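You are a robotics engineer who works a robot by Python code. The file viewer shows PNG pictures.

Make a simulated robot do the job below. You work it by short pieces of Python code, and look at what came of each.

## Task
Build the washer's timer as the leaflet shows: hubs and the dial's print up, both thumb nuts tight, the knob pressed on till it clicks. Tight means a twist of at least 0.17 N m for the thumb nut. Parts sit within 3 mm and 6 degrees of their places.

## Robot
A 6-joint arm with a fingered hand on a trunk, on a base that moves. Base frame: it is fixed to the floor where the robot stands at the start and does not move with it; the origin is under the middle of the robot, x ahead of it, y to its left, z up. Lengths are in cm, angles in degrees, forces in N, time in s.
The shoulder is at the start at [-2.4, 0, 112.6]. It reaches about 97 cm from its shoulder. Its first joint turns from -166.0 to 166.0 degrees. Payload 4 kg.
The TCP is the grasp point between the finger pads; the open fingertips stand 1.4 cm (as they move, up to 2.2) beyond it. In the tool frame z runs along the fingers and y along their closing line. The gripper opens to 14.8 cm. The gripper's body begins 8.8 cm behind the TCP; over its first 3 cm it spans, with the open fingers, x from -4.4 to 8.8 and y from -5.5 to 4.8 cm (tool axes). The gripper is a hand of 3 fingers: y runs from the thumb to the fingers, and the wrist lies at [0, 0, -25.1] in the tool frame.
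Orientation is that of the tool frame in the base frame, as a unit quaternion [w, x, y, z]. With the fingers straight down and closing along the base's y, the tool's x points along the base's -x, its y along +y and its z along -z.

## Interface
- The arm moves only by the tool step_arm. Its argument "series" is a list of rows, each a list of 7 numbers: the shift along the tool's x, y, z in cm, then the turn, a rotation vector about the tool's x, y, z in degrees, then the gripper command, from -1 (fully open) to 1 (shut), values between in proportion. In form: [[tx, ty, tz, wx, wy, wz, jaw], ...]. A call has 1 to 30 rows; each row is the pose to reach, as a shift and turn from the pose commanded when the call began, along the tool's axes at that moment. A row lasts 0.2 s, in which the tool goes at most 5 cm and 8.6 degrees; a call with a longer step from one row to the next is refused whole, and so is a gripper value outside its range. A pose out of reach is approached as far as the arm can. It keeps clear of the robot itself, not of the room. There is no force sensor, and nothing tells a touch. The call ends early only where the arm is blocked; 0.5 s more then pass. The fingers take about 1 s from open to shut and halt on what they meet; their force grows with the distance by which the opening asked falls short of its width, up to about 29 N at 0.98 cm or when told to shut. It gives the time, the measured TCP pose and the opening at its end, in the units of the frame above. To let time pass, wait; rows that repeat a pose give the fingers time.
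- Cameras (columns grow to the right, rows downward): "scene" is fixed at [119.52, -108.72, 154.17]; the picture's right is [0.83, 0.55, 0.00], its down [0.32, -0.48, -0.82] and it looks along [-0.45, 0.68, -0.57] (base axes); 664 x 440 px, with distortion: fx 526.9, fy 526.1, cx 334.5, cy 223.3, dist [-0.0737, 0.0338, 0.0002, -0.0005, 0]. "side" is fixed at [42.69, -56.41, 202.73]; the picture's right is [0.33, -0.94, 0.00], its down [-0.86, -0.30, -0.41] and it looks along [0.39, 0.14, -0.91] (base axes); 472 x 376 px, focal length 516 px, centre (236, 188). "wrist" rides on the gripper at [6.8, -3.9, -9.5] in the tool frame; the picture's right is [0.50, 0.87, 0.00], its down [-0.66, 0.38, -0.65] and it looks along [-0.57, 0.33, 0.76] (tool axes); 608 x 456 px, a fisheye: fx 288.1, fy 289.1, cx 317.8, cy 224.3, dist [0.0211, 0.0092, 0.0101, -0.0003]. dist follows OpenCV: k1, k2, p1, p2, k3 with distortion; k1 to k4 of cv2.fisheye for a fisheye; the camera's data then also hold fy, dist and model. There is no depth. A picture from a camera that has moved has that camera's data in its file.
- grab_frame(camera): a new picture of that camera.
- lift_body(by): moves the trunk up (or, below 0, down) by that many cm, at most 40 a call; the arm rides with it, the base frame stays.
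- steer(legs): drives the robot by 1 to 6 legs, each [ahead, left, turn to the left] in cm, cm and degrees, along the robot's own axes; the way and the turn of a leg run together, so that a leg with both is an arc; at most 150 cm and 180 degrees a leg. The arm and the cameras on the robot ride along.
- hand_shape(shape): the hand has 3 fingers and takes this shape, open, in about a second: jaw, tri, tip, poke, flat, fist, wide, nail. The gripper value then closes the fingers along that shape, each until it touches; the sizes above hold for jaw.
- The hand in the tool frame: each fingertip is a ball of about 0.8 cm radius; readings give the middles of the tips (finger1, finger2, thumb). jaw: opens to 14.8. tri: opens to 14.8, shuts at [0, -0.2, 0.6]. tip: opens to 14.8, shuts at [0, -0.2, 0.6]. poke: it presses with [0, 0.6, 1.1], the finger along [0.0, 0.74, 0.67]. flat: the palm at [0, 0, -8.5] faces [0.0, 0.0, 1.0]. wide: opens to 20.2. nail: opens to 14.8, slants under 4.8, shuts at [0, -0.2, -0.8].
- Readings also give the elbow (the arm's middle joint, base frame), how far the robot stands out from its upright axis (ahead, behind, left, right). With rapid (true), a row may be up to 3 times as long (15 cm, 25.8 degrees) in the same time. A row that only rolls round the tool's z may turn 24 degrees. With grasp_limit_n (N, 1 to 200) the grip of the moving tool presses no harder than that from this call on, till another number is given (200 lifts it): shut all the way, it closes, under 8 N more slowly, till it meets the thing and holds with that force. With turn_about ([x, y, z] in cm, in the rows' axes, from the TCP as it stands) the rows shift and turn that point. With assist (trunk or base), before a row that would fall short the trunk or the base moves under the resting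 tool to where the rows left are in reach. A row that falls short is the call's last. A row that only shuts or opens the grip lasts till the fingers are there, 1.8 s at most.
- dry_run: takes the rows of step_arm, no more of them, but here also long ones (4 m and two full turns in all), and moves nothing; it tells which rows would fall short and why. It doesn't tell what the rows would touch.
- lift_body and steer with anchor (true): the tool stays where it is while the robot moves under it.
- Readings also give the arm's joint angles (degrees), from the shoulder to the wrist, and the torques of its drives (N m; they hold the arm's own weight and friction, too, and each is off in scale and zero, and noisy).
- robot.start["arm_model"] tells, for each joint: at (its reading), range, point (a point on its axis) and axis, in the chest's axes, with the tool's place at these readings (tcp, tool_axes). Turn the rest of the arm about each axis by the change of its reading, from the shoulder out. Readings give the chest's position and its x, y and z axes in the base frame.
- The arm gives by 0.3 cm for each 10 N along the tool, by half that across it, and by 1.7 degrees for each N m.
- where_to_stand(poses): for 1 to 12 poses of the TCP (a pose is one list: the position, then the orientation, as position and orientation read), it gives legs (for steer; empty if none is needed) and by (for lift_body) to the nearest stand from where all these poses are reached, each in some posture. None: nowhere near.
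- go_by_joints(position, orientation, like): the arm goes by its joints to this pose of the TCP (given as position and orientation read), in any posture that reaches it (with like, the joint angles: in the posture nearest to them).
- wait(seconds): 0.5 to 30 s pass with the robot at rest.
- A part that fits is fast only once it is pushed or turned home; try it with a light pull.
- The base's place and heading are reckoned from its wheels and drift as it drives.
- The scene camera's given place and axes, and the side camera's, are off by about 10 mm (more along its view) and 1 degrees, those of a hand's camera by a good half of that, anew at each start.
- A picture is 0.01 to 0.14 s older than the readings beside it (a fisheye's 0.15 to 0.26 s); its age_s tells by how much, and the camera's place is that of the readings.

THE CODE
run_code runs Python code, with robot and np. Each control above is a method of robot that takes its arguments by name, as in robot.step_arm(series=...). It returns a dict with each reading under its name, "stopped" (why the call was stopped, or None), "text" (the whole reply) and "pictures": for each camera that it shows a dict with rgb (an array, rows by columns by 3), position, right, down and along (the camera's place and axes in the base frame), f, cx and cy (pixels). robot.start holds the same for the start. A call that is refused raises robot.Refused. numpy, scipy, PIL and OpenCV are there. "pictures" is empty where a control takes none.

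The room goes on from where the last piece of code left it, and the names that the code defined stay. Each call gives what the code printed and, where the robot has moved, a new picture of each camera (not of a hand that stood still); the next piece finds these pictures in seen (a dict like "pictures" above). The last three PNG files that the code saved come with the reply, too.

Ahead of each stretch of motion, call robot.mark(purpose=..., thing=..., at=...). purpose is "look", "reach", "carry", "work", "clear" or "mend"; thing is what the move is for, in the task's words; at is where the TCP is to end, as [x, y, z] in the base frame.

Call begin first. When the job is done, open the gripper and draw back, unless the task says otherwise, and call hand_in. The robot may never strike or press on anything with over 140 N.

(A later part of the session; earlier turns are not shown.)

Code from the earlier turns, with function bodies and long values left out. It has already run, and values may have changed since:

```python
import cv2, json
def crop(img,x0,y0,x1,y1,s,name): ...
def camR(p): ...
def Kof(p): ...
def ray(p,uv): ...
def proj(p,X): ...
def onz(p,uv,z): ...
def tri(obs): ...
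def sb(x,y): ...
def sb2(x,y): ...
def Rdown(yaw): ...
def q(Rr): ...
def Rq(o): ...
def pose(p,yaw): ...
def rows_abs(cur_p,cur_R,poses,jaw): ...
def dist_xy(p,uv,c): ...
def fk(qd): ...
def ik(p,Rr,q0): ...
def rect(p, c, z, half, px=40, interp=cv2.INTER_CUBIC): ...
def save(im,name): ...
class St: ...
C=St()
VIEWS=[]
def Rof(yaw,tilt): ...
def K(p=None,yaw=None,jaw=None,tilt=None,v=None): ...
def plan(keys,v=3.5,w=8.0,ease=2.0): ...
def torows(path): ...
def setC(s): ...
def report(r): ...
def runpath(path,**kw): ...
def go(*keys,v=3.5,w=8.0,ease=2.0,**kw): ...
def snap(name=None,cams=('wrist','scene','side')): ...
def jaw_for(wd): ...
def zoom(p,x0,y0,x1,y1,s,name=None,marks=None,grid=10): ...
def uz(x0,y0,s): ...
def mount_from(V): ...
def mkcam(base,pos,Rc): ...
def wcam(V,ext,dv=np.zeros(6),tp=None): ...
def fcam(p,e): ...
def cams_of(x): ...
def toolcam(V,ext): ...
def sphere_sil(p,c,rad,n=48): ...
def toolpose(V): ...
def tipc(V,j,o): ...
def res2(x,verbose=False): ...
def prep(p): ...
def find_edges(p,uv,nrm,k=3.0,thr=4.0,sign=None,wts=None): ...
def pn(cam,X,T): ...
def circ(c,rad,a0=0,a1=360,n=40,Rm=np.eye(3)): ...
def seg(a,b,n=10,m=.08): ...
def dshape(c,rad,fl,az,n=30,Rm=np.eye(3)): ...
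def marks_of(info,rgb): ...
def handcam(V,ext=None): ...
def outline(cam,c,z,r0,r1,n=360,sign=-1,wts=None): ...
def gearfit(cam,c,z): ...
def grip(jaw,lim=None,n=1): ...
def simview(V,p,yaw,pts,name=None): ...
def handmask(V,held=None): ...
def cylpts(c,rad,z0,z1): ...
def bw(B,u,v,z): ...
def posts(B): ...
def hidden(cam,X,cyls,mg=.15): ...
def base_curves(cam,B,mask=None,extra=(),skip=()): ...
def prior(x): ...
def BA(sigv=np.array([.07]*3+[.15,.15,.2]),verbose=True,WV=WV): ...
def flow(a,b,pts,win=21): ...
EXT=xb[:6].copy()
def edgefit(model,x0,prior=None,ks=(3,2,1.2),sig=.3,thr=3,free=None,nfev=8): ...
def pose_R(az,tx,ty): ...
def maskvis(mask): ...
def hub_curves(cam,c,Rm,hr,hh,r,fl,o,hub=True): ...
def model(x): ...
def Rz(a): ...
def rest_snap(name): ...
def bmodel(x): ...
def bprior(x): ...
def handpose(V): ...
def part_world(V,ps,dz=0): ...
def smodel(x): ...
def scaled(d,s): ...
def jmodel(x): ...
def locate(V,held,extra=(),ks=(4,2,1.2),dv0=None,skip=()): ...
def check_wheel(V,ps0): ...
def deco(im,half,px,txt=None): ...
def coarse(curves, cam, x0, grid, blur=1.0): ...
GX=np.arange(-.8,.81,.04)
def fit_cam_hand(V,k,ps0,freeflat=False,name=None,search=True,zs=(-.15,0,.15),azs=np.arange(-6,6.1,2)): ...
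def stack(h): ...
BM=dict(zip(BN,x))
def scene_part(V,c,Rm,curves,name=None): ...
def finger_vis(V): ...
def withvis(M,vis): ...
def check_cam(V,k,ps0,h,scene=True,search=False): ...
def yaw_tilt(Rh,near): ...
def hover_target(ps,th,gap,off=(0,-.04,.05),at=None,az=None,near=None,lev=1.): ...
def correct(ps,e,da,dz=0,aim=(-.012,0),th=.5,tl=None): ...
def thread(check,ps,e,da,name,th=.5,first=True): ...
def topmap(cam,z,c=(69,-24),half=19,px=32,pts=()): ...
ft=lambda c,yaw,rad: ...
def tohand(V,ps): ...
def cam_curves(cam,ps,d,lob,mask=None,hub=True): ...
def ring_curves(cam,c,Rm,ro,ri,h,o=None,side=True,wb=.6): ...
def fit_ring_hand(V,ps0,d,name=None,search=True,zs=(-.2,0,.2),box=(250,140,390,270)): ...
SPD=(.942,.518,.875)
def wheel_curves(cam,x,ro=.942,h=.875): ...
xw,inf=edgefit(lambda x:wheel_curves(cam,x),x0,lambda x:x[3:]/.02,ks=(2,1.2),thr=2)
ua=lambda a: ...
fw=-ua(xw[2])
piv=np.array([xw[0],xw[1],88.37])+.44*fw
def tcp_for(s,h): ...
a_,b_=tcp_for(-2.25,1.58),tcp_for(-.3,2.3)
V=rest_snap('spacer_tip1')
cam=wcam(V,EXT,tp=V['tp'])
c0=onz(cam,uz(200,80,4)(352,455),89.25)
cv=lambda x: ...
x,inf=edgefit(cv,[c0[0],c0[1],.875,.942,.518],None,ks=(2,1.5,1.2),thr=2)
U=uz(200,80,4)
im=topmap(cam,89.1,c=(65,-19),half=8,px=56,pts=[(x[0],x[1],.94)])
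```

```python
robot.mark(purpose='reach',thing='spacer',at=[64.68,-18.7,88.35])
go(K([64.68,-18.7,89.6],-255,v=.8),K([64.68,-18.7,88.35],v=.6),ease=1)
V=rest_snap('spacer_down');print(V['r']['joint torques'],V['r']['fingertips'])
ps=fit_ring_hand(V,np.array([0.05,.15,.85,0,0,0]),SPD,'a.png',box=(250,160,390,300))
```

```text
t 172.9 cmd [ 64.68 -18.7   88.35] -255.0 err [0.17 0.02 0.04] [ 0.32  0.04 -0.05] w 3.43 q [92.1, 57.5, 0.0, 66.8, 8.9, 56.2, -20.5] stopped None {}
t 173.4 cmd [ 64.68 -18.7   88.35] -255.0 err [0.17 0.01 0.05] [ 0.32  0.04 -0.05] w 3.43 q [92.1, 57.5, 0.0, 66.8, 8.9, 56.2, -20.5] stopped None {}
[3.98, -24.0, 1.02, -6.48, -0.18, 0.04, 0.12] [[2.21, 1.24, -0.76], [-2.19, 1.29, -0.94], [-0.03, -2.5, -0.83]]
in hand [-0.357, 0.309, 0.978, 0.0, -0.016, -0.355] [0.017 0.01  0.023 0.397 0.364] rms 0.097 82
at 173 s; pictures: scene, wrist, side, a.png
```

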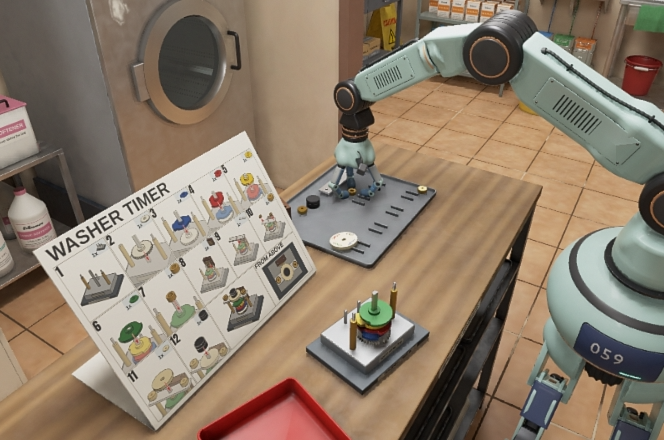

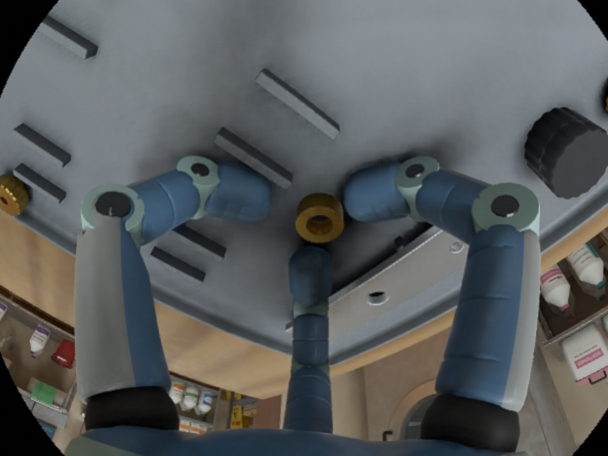

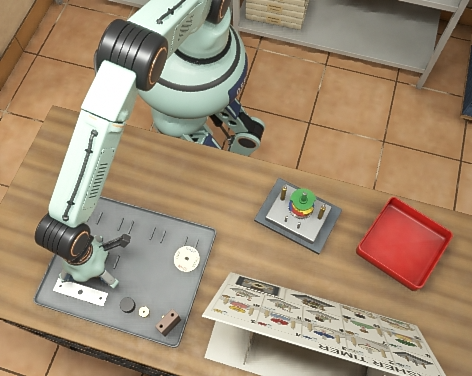

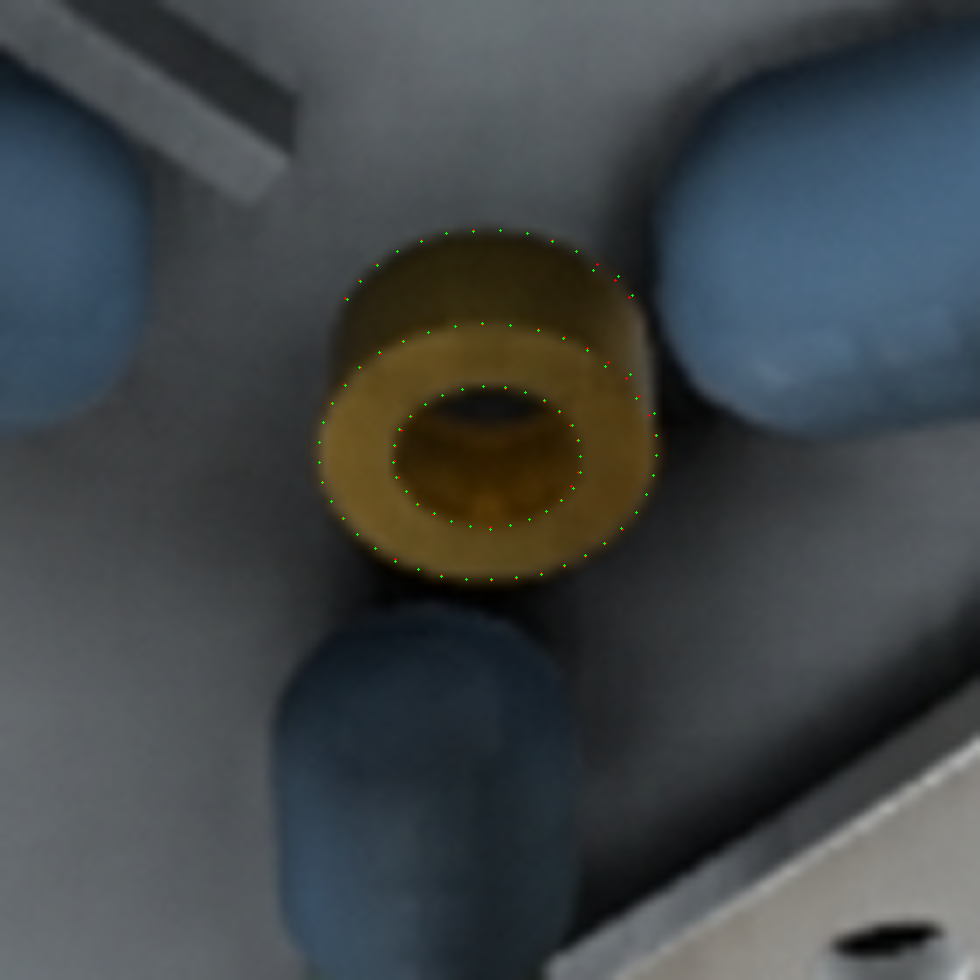

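```python
go(K([64.6,-18.72,88.2],v=.3),ease=1)
print(C.last['joint torques'],C.last['fingertips'])
grip(1,lim=5)
V=rest_snap('spacer_closed2');print(V['r']['joint torques'],V['r']['fingertips'])
ps=fit_ring_hand(V,np.array([0.05,.15,1.05,0,0,0]),SPD,'a.png',box=(250,160,390,300))
```

```text
t 174.2 cmd [ 64.6  -18.72  88.2 ] -255.0 err [0.12 0.1  0.23] [ 0.32  0.04 -0.05] w 3.44 q [92.1, 57.7, 0.0, 66.5, 8.9, 56.3, -20.4] stopped None {}
[3.93, -22.59, 0.76, -5.74, -0.19, 0.0, 0.08] [[2.2, 1.2, -0.85], [-2.19, 1.29, -0.94], [-0.03, -2.5, -0.83]]
t 174.9 cmd [ 64.6  -18.72  88.2 ] -255.0 err [0.12 0.1  0.25] [ 0.32  0.04 -0.05] w 2.15 q [92.1, 57.7, 0.0, 66.5, 8.9, 56.3, -20.4] stopped None {}
[[1.65, 0.9, -0.81], [-1.54, 0.87, -0.87], [0.04, -1.8, -0.75]]
t 175.4 cmd [ 64.6  -18.72  88.2 ] -255.0 err [0.11 0.1  0.25] [ 0.3   0.2  -0.05] w 1.65 q [92.1, 57.7, 0.0, 66.5, 8.9, 56.3, -20.4] stopped None {}
[3.88, -22.08, 0.91, -5.71, -0.21, 0.0, 0.12] [[1.34, 0.82, -0.88], [-1.26, 0.83, -0.77], [0.02, -1.76, -0.79]]
in hand [-0.054, -0.023, 0.937, 0.0, -0.005, -0.078] [0.022 0.011 0.028 0.499 0.425] rms 0.099 64
at 175 s; pictures: scene, wrist, side, a.png
```

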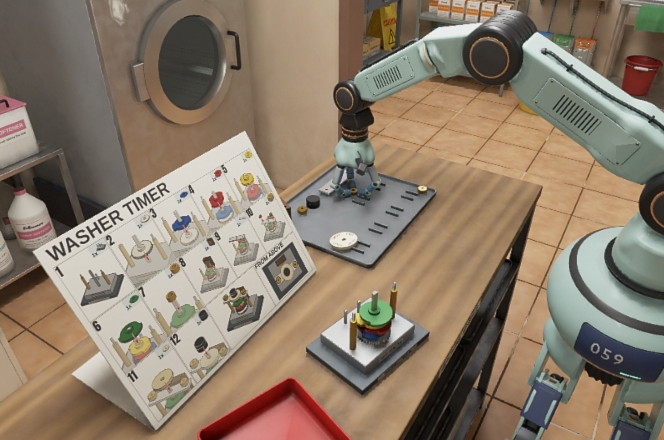

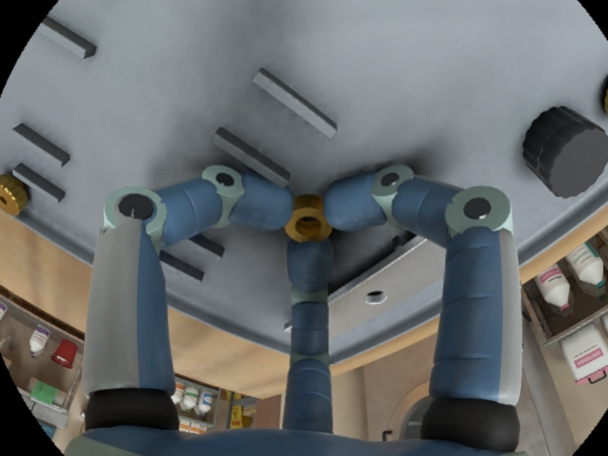

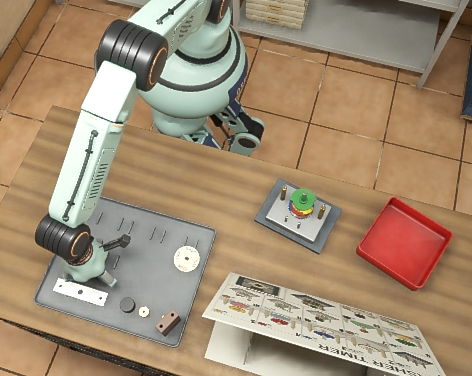

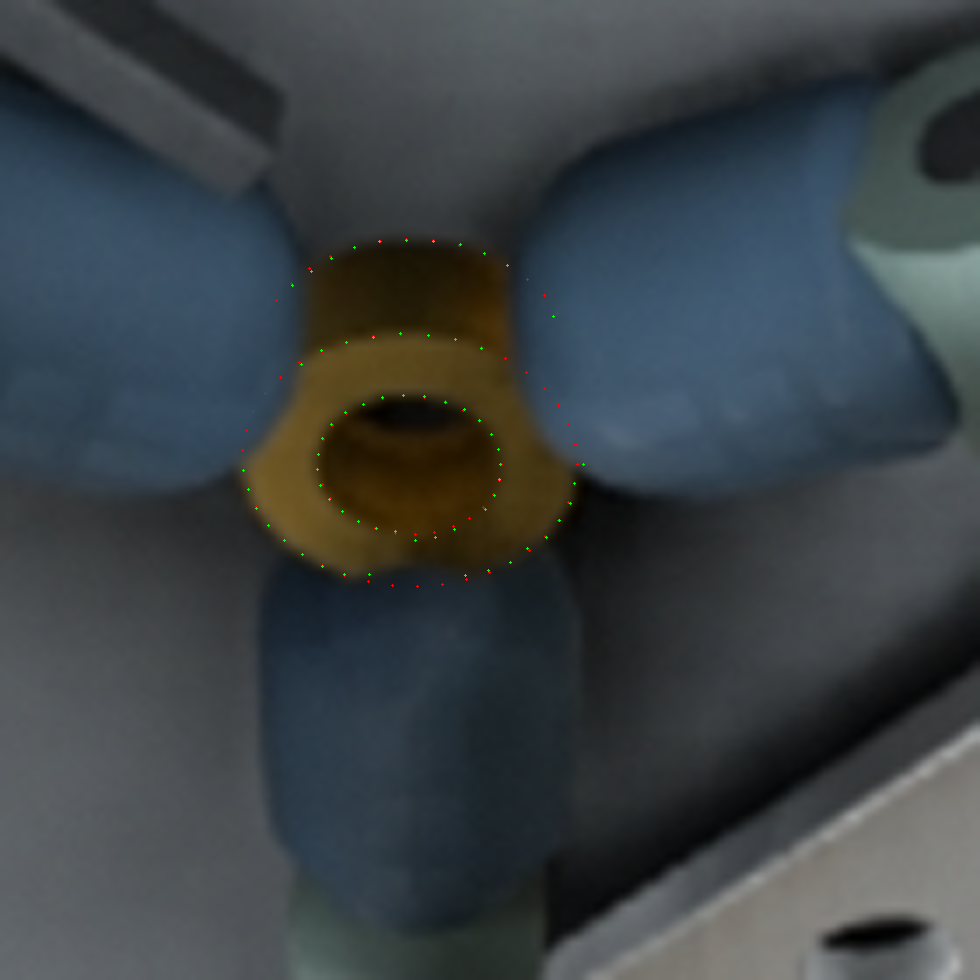

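```python
robot.mark(purpose='carry',thing='spacer',at=[94.84,-56.9,96.5])
go(K([64.6,-18.72,91.4],v=.8),ease=1)
V=rest_snap('spacer_lift');print(V['r']['joint torques'],V['r']['fingertips'])
ps=fit_ring_hand(V,ps,SPD,'a.png',box=(250,160,390,300))
ims=[]
for i in [2,4,22,25,43,48]:
    Vv=VIEWS[i];cam=wcam(Vv,EXT,tp=Vv['tp']);X=np.array([60,-39,91.5]);uv=proj(cam,X);print(i,cam['position'].round(1),uv.round())
    u,v=np.clip(uv.astype(int),[60,60],[548,396]);ims.append(zoom(Vv['wrist'],u-60,v-60,u+60,v+60,4))
save(np.vstack([np.hstack(ims[:3]),np.hstack(ims[3:])]),'b.png')
```

```text
t 177.1 cmd [ 64.6  -18.72  91.4 ] -255.0 err [0.16 0.06 0.18] [ 0.32  0.04 -0.05] w 1.68 q [92.5, 55.1, 0.0, 66.1, 8.6, 59.4, -20.3] stopped None {}
t 177.6 cmd [ 64.6  -18.72  91.4 ] -255.0 err [0.15 0.07 0.16] [ 0.32  0.04 -0.05] w 1.68 q [92.5, 55.1, 0.0, 66.0, 8.6, 59.4, -20.3] stopped None {}
[4.13, -23.36, 0.79, -6.86, -0.17, 0.01, 0.16] [[1.37, 0.58, -0.89], [-1.31, 0.67, -0.81], [0.06, -1.58, -0.98]]
in hand [-0.039, -0.091, 1.05, 0.0, 0.538, 0.404] [0.022 0.011 0.027 0.49  0.412] rms 0.136 67
2 [ 82.  -32.1 107.4] [546. 212.]
4 [ 83.  -33.2  99.4] [592. 290.]
22 [ 73.8 -37.3 101.6] [402. 277.]
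25 [ 73.8 -37.3 100.2] [406. 298.]
43 [ 75.5 -27.7 101.6] [515. 279.]
48 [ 77.4 -35.3 101.4] [696.  23.]
at 178 s; pictures: scene, wrist, side, a.png, b.png
```

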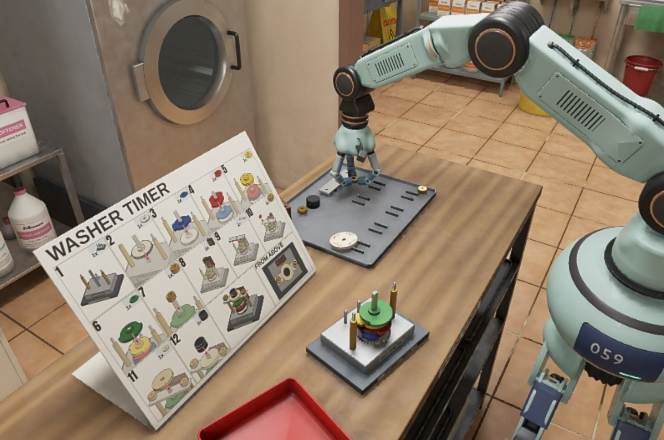

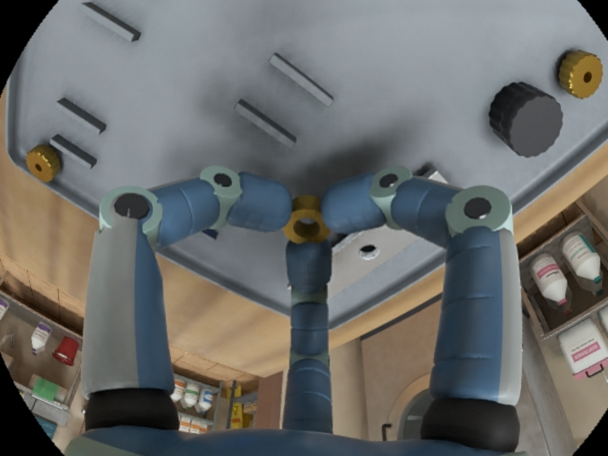

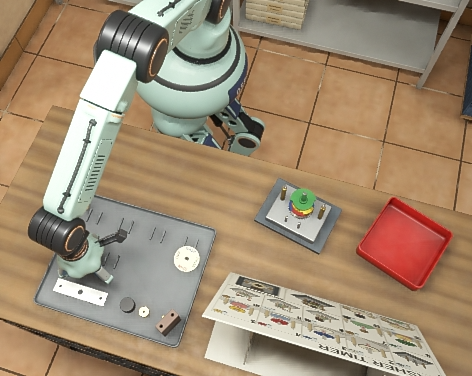

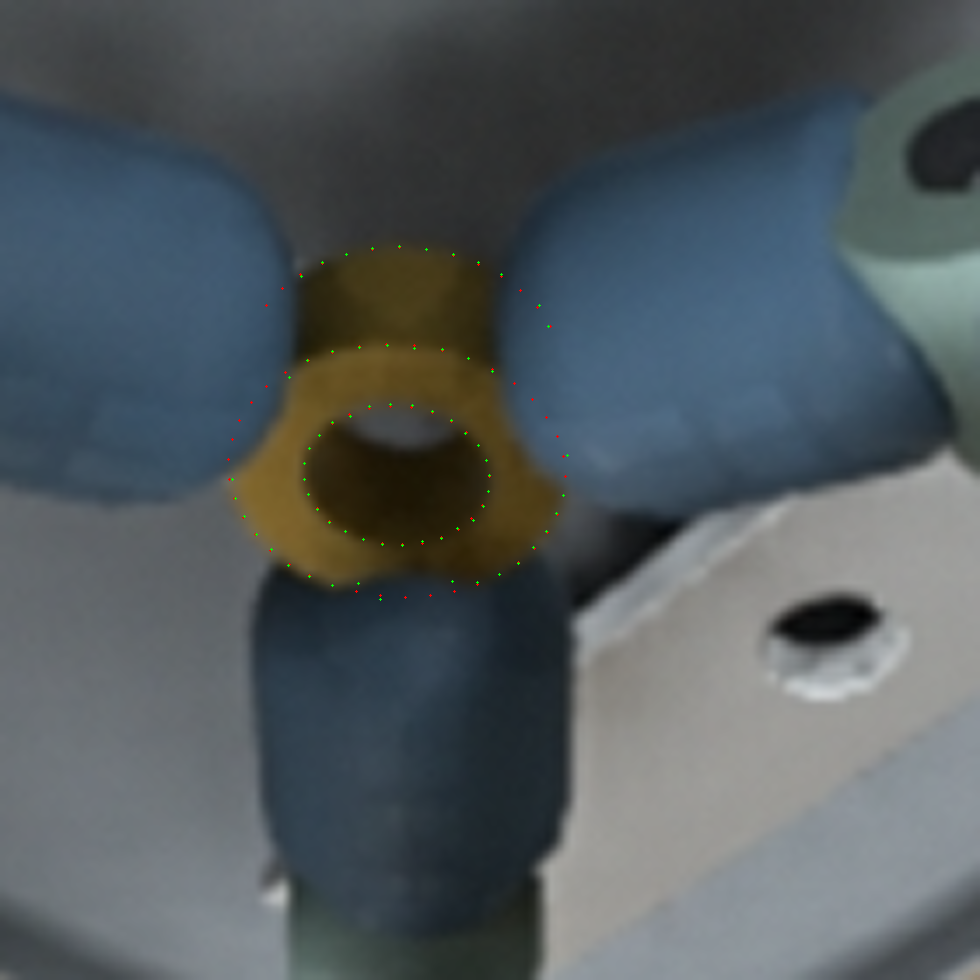

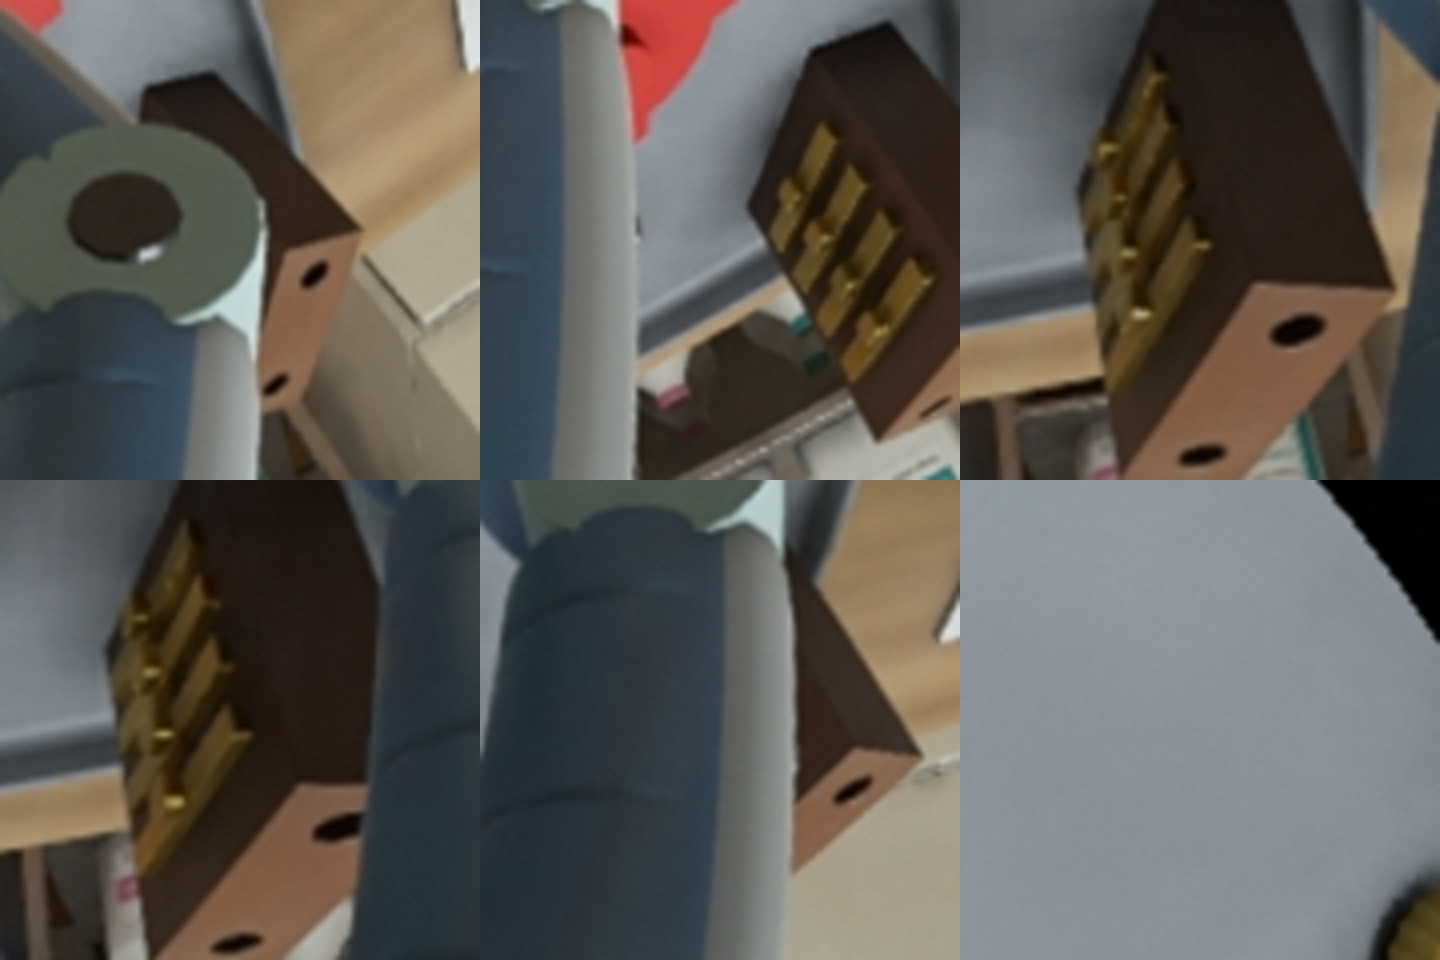

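```python
def hover_round(ps,th,gap,yaw,at,off=(-.1,-.1,.08),lev=0.):
    Rh=Rz(yaw);b=ps[:3]+pose_R(*ps[3:6])@[0,0,-th]
    return at+[0,0,gap]-Rh.apply(b)-np.array(off)
TOP=bw(BM,0,0,BM['h'])
p=hover_round(ps,.875,.45,-390,TOP);print(p,ik(p,Rdown(-390),C.last['joint angles']))
print(robot.start['arm_model'] if 0 else [j['range'] for j in robot.start['arm_model']['joints']] if 'joints' in robot.start['arm_model'] else robot.start['arm_model'])
robot.mark(purpose='carry',thing='spacer',at=[94.84,-56.9,96.4])
go(K([68,-22.5,97],-275),K([90,-51,103],-375),K(p+[0,0,.9],-390,v=2),K(p,v=.8))
V=rest_snap('spacer_hover')
```

```text
[ 95.01881997 -56.74525519 100.17474753] (array([ 45.44854893,  23.07556023,   0.        ,  99.84354469,
         6.85087826,  51.94516586, 162.08277466]), np.float64(2.7719063558456777e-12))
{'at': [77.23, 7.37, 0.0, 103.38, 7.97, 67.75, -170.13], 'range': [[-164.0, 164.0], [-84.0, 118.0], [0.0, 0.0], [2.0, 147.0], [-164.0, 164.0], [-115.0, 115.0], [-172.0, 172.0]], 'point': [[3.0, 0.0, -16.75], [3.0, 0.0, 0.0], [3.32, -1.41, 11.14], [4.9, -8.36, 36.64], [7.48, -19.76, 36.28], [12.34, -41.2, 27.95], [13.26, -41.2, 21.01]], 'axis': [[0.0, 0.0, -1.0], [0.9753, 0.2211, 0.0], [0.0, 0.0, 0.0], [0.9753, 0.2211, 0.0], [0.2067, -0.912, -0.3544], [0.9767, 0.171, 0.1297], [0.1317, -0.0002, -0.9913]], 'slides': [False, False, False, False, False, False, False], 'tcp': [15.64, -41.2, 3.1], 'tool_axes': [[-0.9913, 0.0004, -0.1317], [0.0004, 1.0, -0.0001], [0.1317, -0.0002, -0.9913]]}
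t 182.8 cmd [ 95.02 -56.75 100.17] -390.0 err [-0.01 -0.13 -0.06] [-0.11  0.03 -0.27] w 1.7 q [45.4, 23.1, 0.0, 99.8, 6.8, 51.9, 162.5] stopped None {}
t 183.3 cmd [ 95.02 -56.75 100.17] -390.0 err [ 0.01 -0.12 -0.04] [-0.11  0.03 -0.27] w 1.7 q [45.4, 23.1, 0.0, 99.8, 6.8, 51.9, 162.5] stopped None {}
at 183 s; pictures: scene, wrist, side
```

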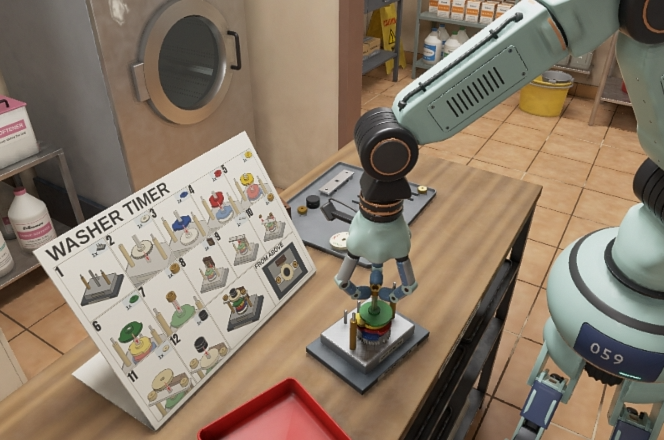

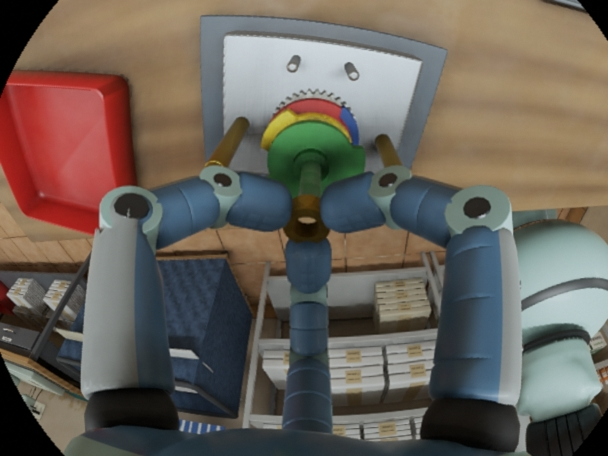

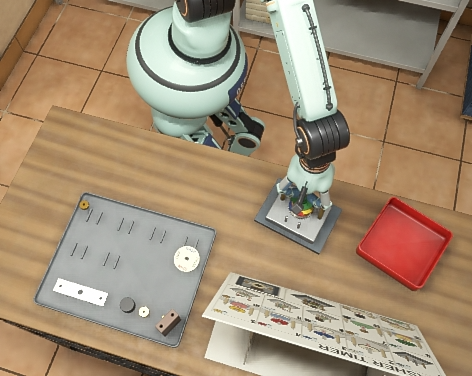

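```python
def finger_balls(V):
    balls=[]
    for f in V['r']['fingertips']:
        f=np.array(f);u=np.r_[f[:2]/np.linalg.norm(f[:2]),0];rr=np.linalg.norm(f[:2]);b=u*4.0+[0,0,-8.2]
        if V['r']['shape']=='nail' and f[2]<-.3:
            dj=f+u*2.0+[0,0,-.55];kn=u*np.interp(rr,[1.5,2.5],[5.6,6.25])+[0,0,-4.45]
            for t in np.linspace(0,1,5): balls+=[(f+(dj-f)*t,1.0)]
            for t in np.linspace(0,1,6): balls+=[(dj+(kn-dj)*t,1.15),(kn+(b-kn)*t,1.3)]
        else:
            kn=u*(np.interp(rr,[1,3.3,4.4,8.2],[5.0,6.15,6.6,6.9]))+[0,0,np.interp(rr,[1,3.3,8.2],[-2.6,-3.0,-3.3])]
            for t in np.linspace(0,1,8): balls+=[(f+(kn-f)*t+u*.25,1.2),(kn+(b-kn)*t,1.3)]
    return balls
def handmask(V,held=None):
    tc=toolcam(V,EXT);m=np.zeros((456,608),np.uint8)
    for c,rad in finger_balls(V): cv2.fillConvexPoly(m,np.round(proj(tc,sphere_sil(tc,np.array(c,float),rad,20))).astype(np.int32),1)
    m[425:]=1
    if held is not None:
        hc=handcam(V)
        for X in held: cv2.fillConvexPoly(m,cv2.convexHull(np.round(proj(hc,X)).astype(np.int32)),1)
    yy,xx=np.mgrid[:456,:608];m[np.hypot(xx-317.8,yy-224.3)>322]=1
    return m
def finger_vis(V):
    p,Rh=handpose(V);Rt=Rh*Rdown(0);B=finger_balls(V);balls=p+Rt.apply([b[0] for b in B]);rad=np.array([b[1] for b in B])
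    def vis(cam,X,uv):
        d=cam['position']-X;d/=np.linalg.norm(d,axis=1,keepdims=True);w=balls[None]-X[:,None];t=(w*d[:,None]).sum(-1)
        return ~((np.linalg.norm(w-t[...,None]*d[:,None],axis=-1)<rad)&(t>-rad)).any(1)
    return vis
def fit_ring_hand(V,ps0,d,name=None,search=True,zs=(-.2,0,.2),box=(250,160,390,300),mask=True):
    h=handcam(V);m=handmask(V)
    def cv(x):
        M=ring_curves(h,x[:3],pose_R(0,x[3],x[4]),d[0],d[1],d[2])
        return [(c_,X,T,dict(o,vis=maskvis(m)) if (mask and i!=1) else o) for i,(c_,X,T,o) in enumerate(M)]
    p0=np.r_[ps0[:3],ps0[4:6]]
    x0=coarse(cv,h,p0,{0:GX,1:GX,2:zs}) if search else p0
    x,inf=edgefit(cv,x0,lambda x:np.r_[(x[3:5]-p0[3:5])/3,(x[2]-p0[2])/.2],ks=(2.5,2,1.5,1.2),thr=2)
    ps=np.r_[x[:3],0,x[3:]];print('in hand',ps.round(3).tolist(),inf['sd'].round(3),'rms',round(inf['rms'],3),inf['n'])
    if name: zoom(V['wrist'],*box,7,name,marks_of(inf,V['wrist']['rgb']))
    return ps
def check_ring(V,ps0,d,at,extra,scene=True,search=False,skip=()):
    ps=fit_ring_hand(V,ps0,d,'c.png',search=search)
    locate(V,[cylpts(ps[:2],d[0]+.1,ps[2]-d[2]-.1,ps[2]+.1)],extra,skip=skip)
    c,az,tl,Rm=part_world(V,ps,-d[2]);e=c-at;print('bottom - target',e.round(3),'tilt',tl.round(2),'tau',V['r']['joint torques'])
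    xs=None
    if scene:
        vis=finger_vis(V)
        def cv(cam,c):
            Rr=Rm.as_matrix();M=ring_curves(cam,c,Rr,d[0],d[1],d[2],wb=1);dd=cam['position']-c;a=np.degrees(np.arctan2(dd[1],dd[0]))
            for s in (90,-90): M.append((cam,*seg(c+d[0]*ua(a+s),c+d[0]*ua(a+s)-[0,0,d[2]],6,.15),{}))
            return withvis(M,vis)
        xs=scene_part(V,part_world(V,ps)[0],Rm,cv,'b.png')
    zoom(V['wrist'],180,0,450,270,4,'a.png',marks_of(V['binfo'],V['wrist']['rgb']))
    return ps,e,0.,xs
SPD=(.948,.524,.88)
ps,e,da,xs=check_ring(V,ps,SPD,TOP,stack(5.15),search=True)
```

```text
in hand [-0.001, 0.322, 1.041, 0.0, -1.474, -3.313] [0.092 0.055 0.118 1.24  1.339] rms 0.322 24
dv [-0.24 -0.09  0.04  0.24 -0.17 -0.18] rms 0.249 201 hand-cmd [-0.187 -0.15   0.031] [ 0.22 -0.14 -0.45]
bottom - target [0.188 0.232 0.39 ] tilt [-2.25  2.73] tau [2.5, -17.15, 0.84, -6.6, -0.24, -0.01, 0.1]
scene says: right -0.168 down -0.084 rms 0.42
at 183 s; pictures: c.png, b.png, a.png
```

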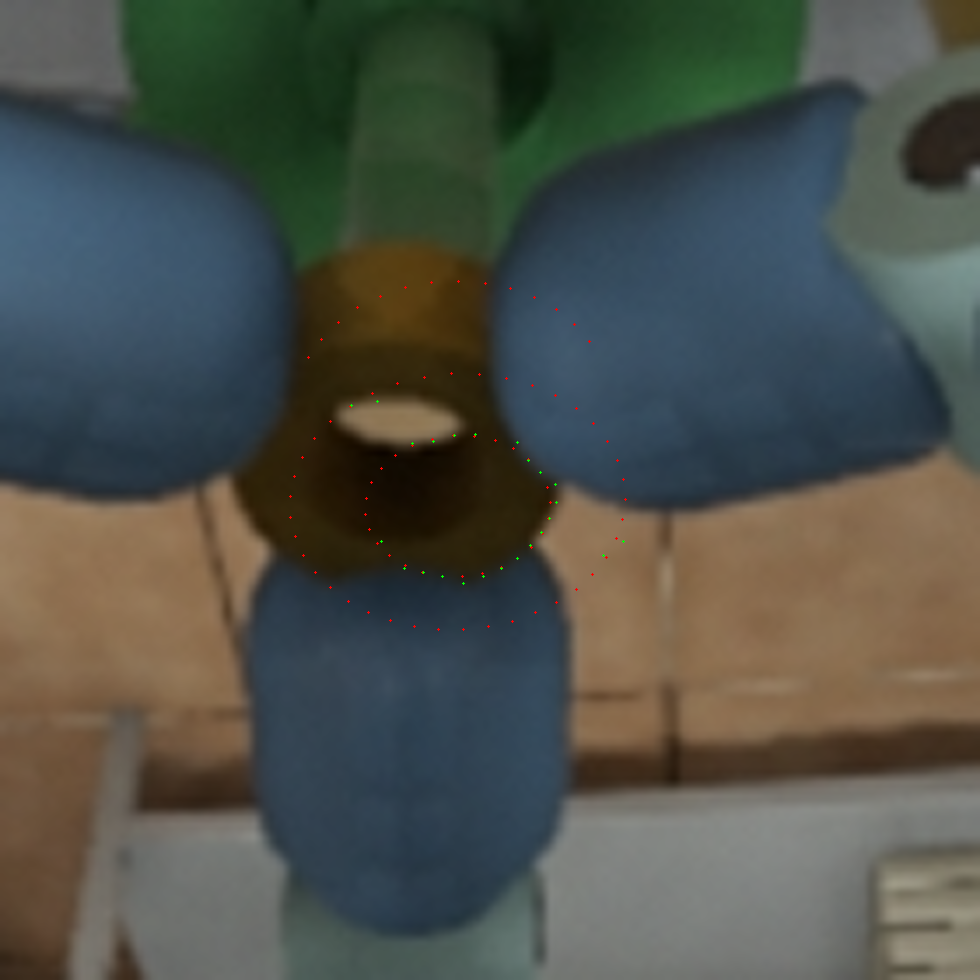

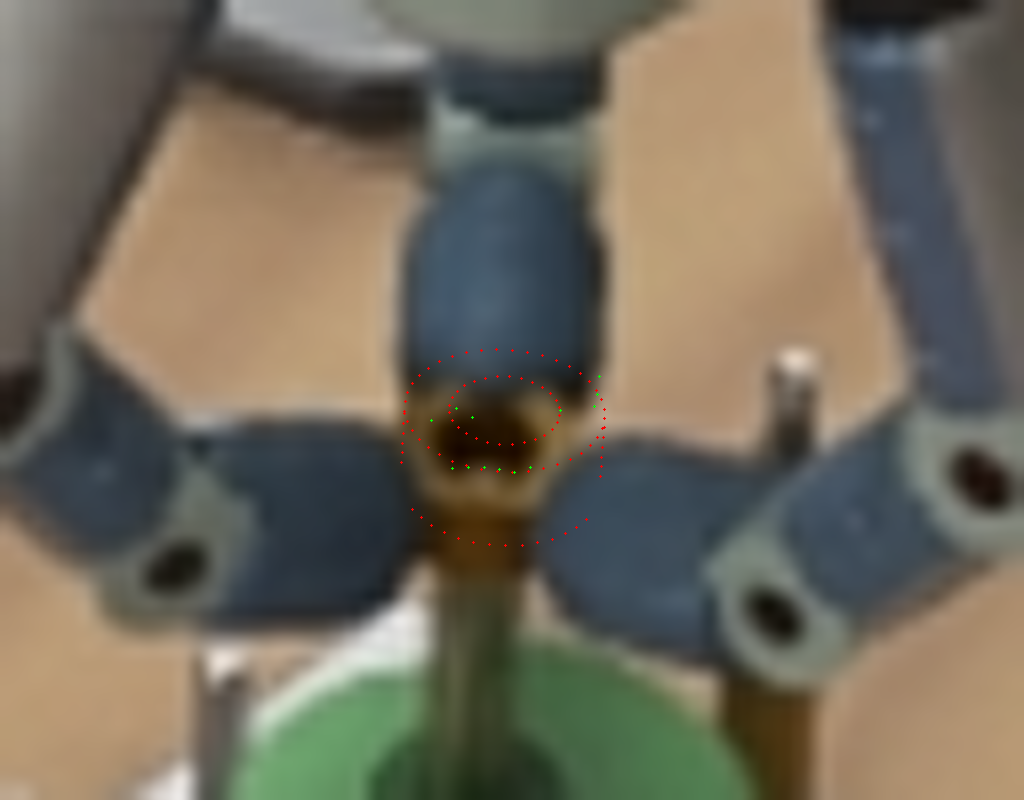

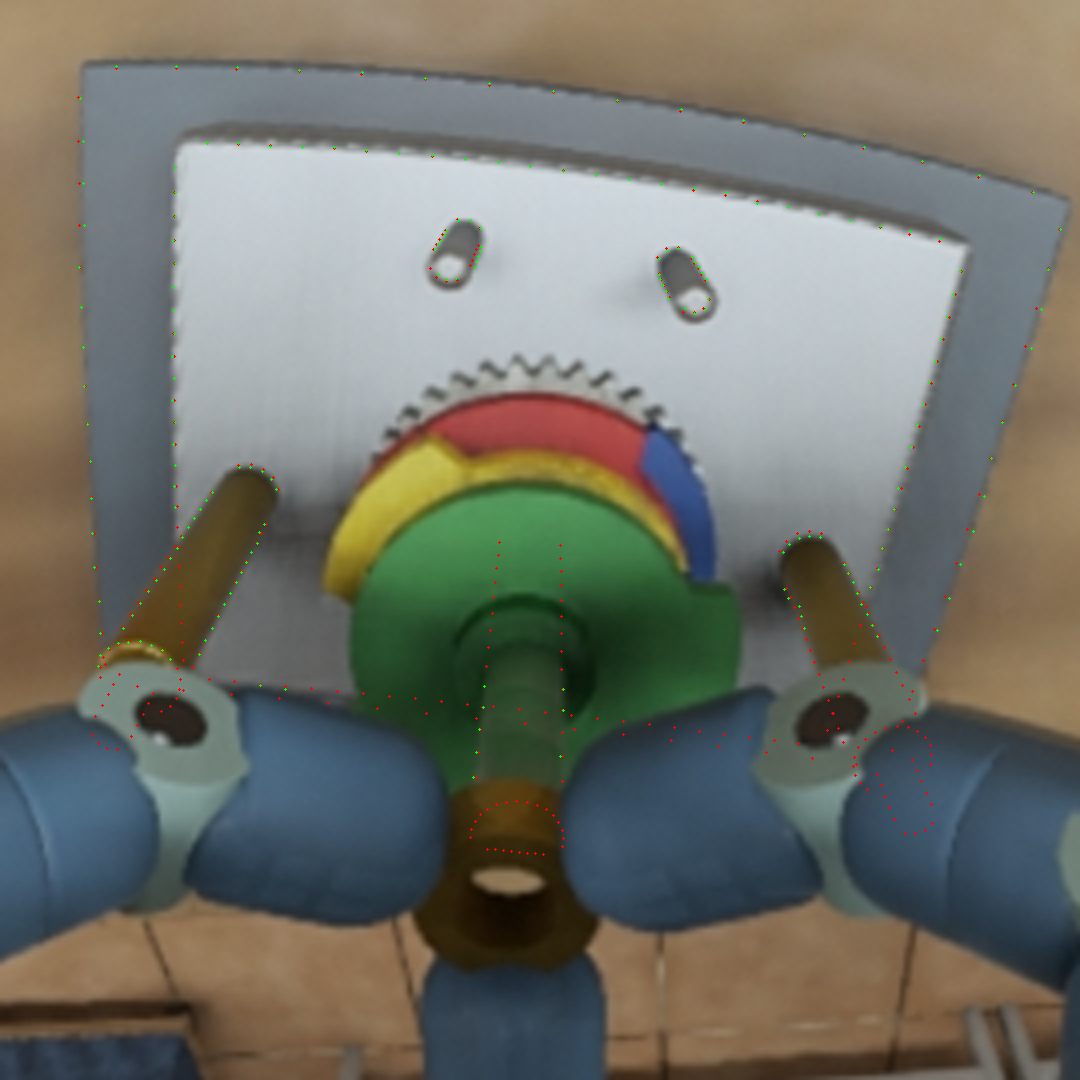

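```python
def ring_curves_f(cam,c,Rm,d,half=24):
    # arcs between the fingers (hand frame: gaps at 90, 210, 330)
    ro,ri,h=d[:3];c=np.array(c,float);b=c-Rm[:,2]*h
    M=[(cam,*circ(c,ro,g-hf,g+hf,12,Rm),{}) for g,hf in ((90,32),(210,half),(330,32))]
    M[0]=(cam,*circ(c,ro,90-38,90+22,12,Rm),{});M[2]=(cam,*circ(c,ro,330-22,330+38,12,Rm),{})
    M+=[(cam,*circ(c,ri,0,360,32,Rm),{}),(cam,*circ(b,ro,210-half,210+half,10,Rm),{}),(cam,*circ(b,ri,30-30,30+30,8,Rm),{})]
    return M
def fit_ring_hand(V,ps0,d,name=None,search=False,box=(250,160,390,300),half=24,**kw):
    h=handcam(V);cv=lambda x:ring_curves_f(h,x[:3],pose_R(0,x[3],x[4]),d,half)
    p0=np.r_[ps0[:3],ps0[4:6]]
    x0=coarse(cv,h,p0,{0:GX[14:27],1:GX[14:27],2:(-.15,0,.15)}) if search else p0
    x,inf=edgefit(cv,x0,lambda x:np.r_[(x[3:5]-p0[3:5])/3,(x[2]-p0[2])/.2],ks=(2,1.5,1.2),thr=1.2)
    ps=np.r_[x[:3],0,x[3:]];print('in hand',ps.round(3).tolist(),inf['sd'].round(3),'rms',round(inf['rms'],3),inf['n'])
    if name: zoom(V['wrist'],*box,7,name,marks_of(inf,V['wrist']['rgb']))
    return ps
ps0=fit_ring_hand(VIEWS[-2],np.array([-0.039,-0.091,1.05,0,0,0]),SPD)
ps,e,da,xs=check_ring(V,ps0,SPD,TOP,stack(5.15))
```

```text
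in hand [0.015, -0.065, 0.983, 0.0, 0.789, 0.206] [0.015 0.008 0.02  0.386 0.284] rms 0.13 86
in hand [0.029, -0.077, 0.946, 0.0, 0.982, 0.133] [0.017 0.01  0.022 0.538 0.358] rms 0.182 80
dv [-0.24 -0.09  0.04  0.25 -0.17 -0.17] rms 0.245 200 hand-cmd [-0.187 -0.153  0.031] [ 0.24 -0.14 -0.45]
bottom - target [-0.015 -0.071  0.291] tilt [-0.52 -1.15] tau [2.5, -17.15, 0.84, -6.6, -0.24, -0.01, 0.1]
scene says: right -0.035 down 0.013 rms 0.13
at 183 s; pictures: c.png, b.png, a.png
```

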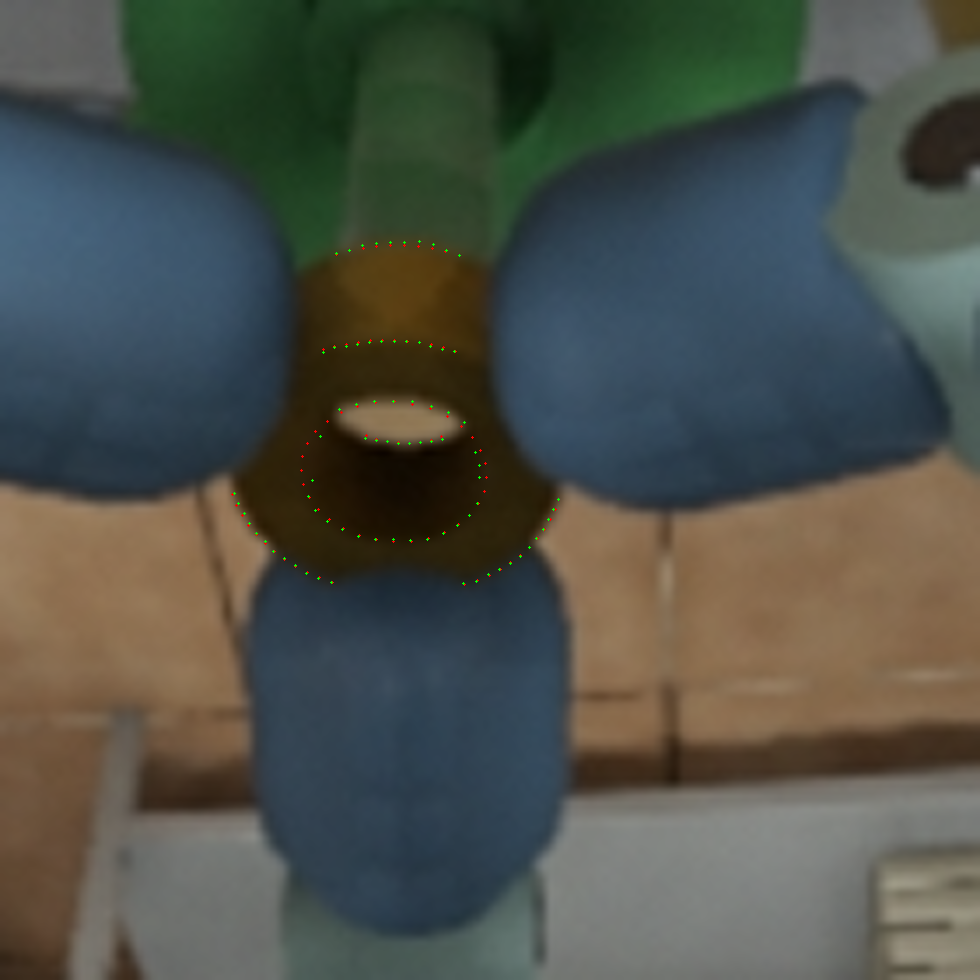

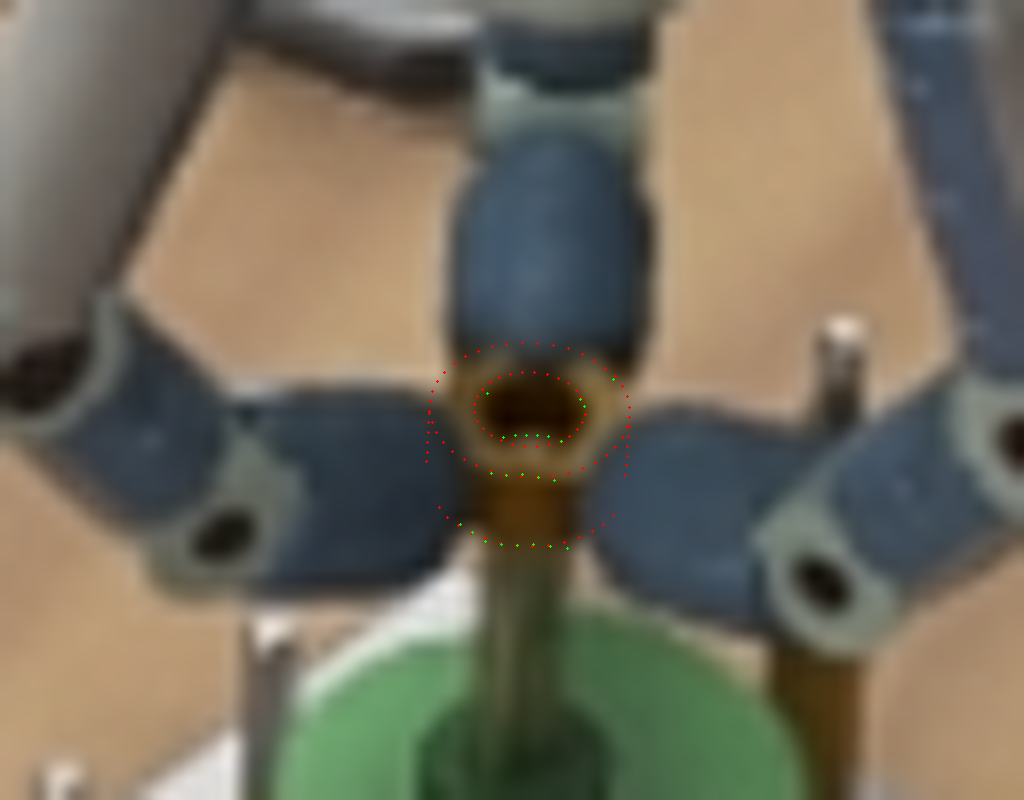

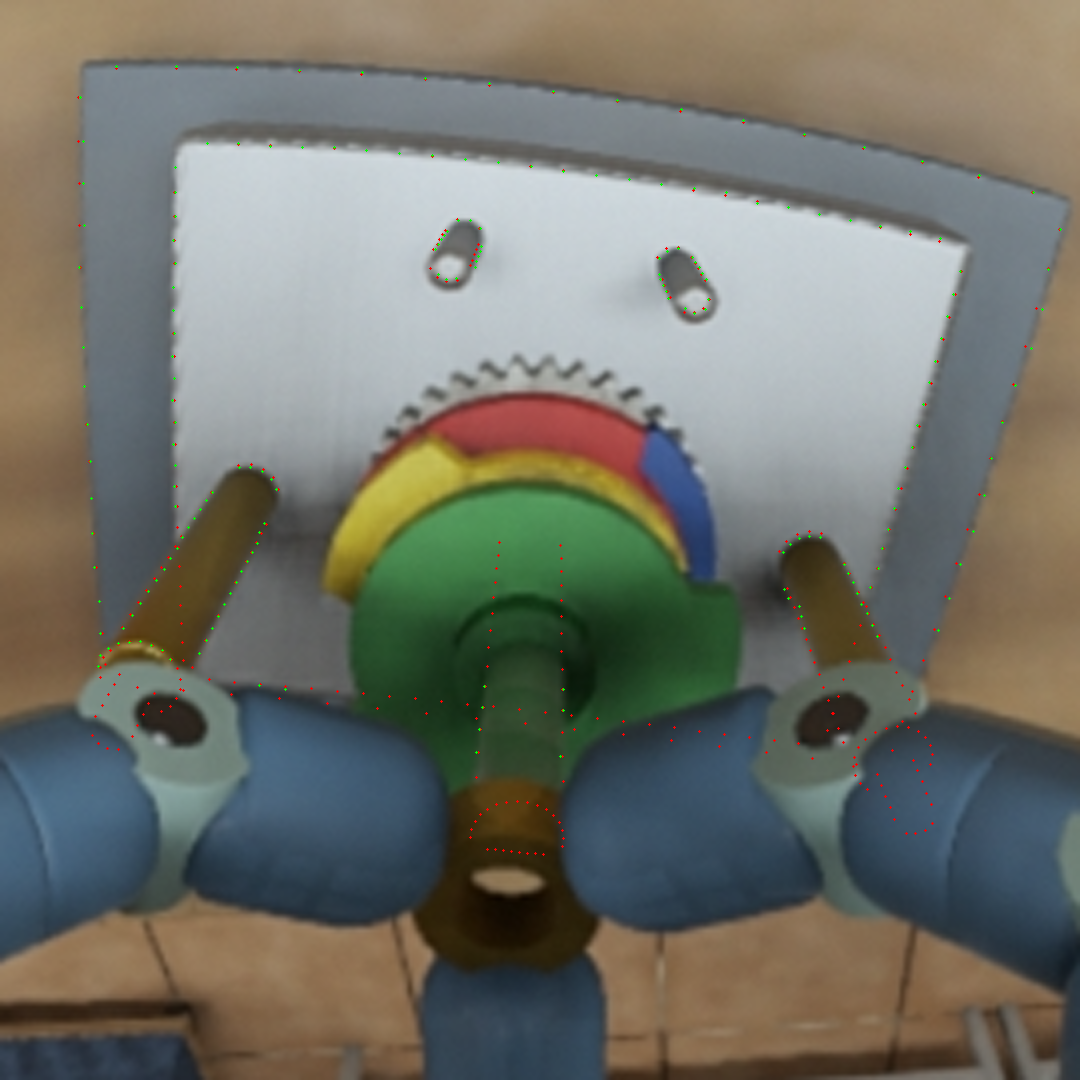

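```python
chk=lambda V,ps:check_ring(V,ps,SPD,TOP,stack(5.15))
V,ps,e,da=thread(chk,ps,e,0,'spacer',th=.88)
```

```text
t 184.0 cmd [ 95.02 -56.67  99.98] -390.0 err [ 0.11 -0.02  0.05] [-0.11  0.03 -0.27] w 1.7 q [45.4, 23.1, 0.0, 100.1, 6.8, 51.6, 162.4] stopped None {}
t 184.5 cmd [ 95.02 -56.67  99.98] -390.0 err [ 0.1  -0.03  0.06] [-0.11  0.03 -0.27] w 1.7 q [45.4, 23.1, 0.0, 100.1, 6.8, 51.6, 162.5] stopped None {}
in hand [0.037, -0.072, 0.936, 0.0, 0.968, 0.079] [0.018 0.011 0.024 0.503 0.336] rms 0.2 82
dv [-0.26 -0.03  0.02  0.31 -0.26 -0.12] rms 0.245 200 hand-cmd [-0.12  -0.167  0.072] [ 0.26 -0.19 -0.42]
bottom - target [ 0.066 -0.013  0.132] tilt [-0.61 -1.14] tau [2.42, -16.88, 0.75, -6.51, -0.17, -0.03, 0.15]
scene says: right -0.043 down 0.051 rms 0.15
t 185.8 cmd [ 94.94 -56.66  99.49] -390.0 err [ 0.11 -0.05  0.03] [-0.11  0.03 -0.27] w 1.66 q [45.3, 23.5, 0.0, 100.3, 6.9, 51.1, 162.4] stopped None {}
t 186.3 cmd [ 94.94 -56.66  99.49] -390.0 err [ 0.1  -0.06  0.04] [-0.11  0.03 -0.27] w 1.66 q [45.3, 23.5, 0.0, 100.3, 6.9, 51.0, 162.4] stopped None {}
in hand [-0.029, -0.09, 0.963, 0.0, 0.051, -0.096] [0.016 0.009 0.021 0.467 0.336] rms 0.159 78
dv [-0.24 -0.09  0.05  0.36 -0.28 -0.14] rms 0.23 189 hand-cmd [-0.076 -0.196  0.093] [ 0.35 -0.24 -0.39]
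bottom - target [-0.039 -0.026 -0.312] tilt [-0.34 -0.35] tau [2.36, -17.58, 0.66, -6.38, -0.11, -0.01, 0.17]
scene says: right 0.010 down 0.080 rms 0.15
[[1.39, 0.63, -0.96], [-1.31, 0.67, -0.81], [0.06, -1.58, -0.98]]
at 186 s; pictures: scene, wrist, side, c.png, b.png, a.png
```

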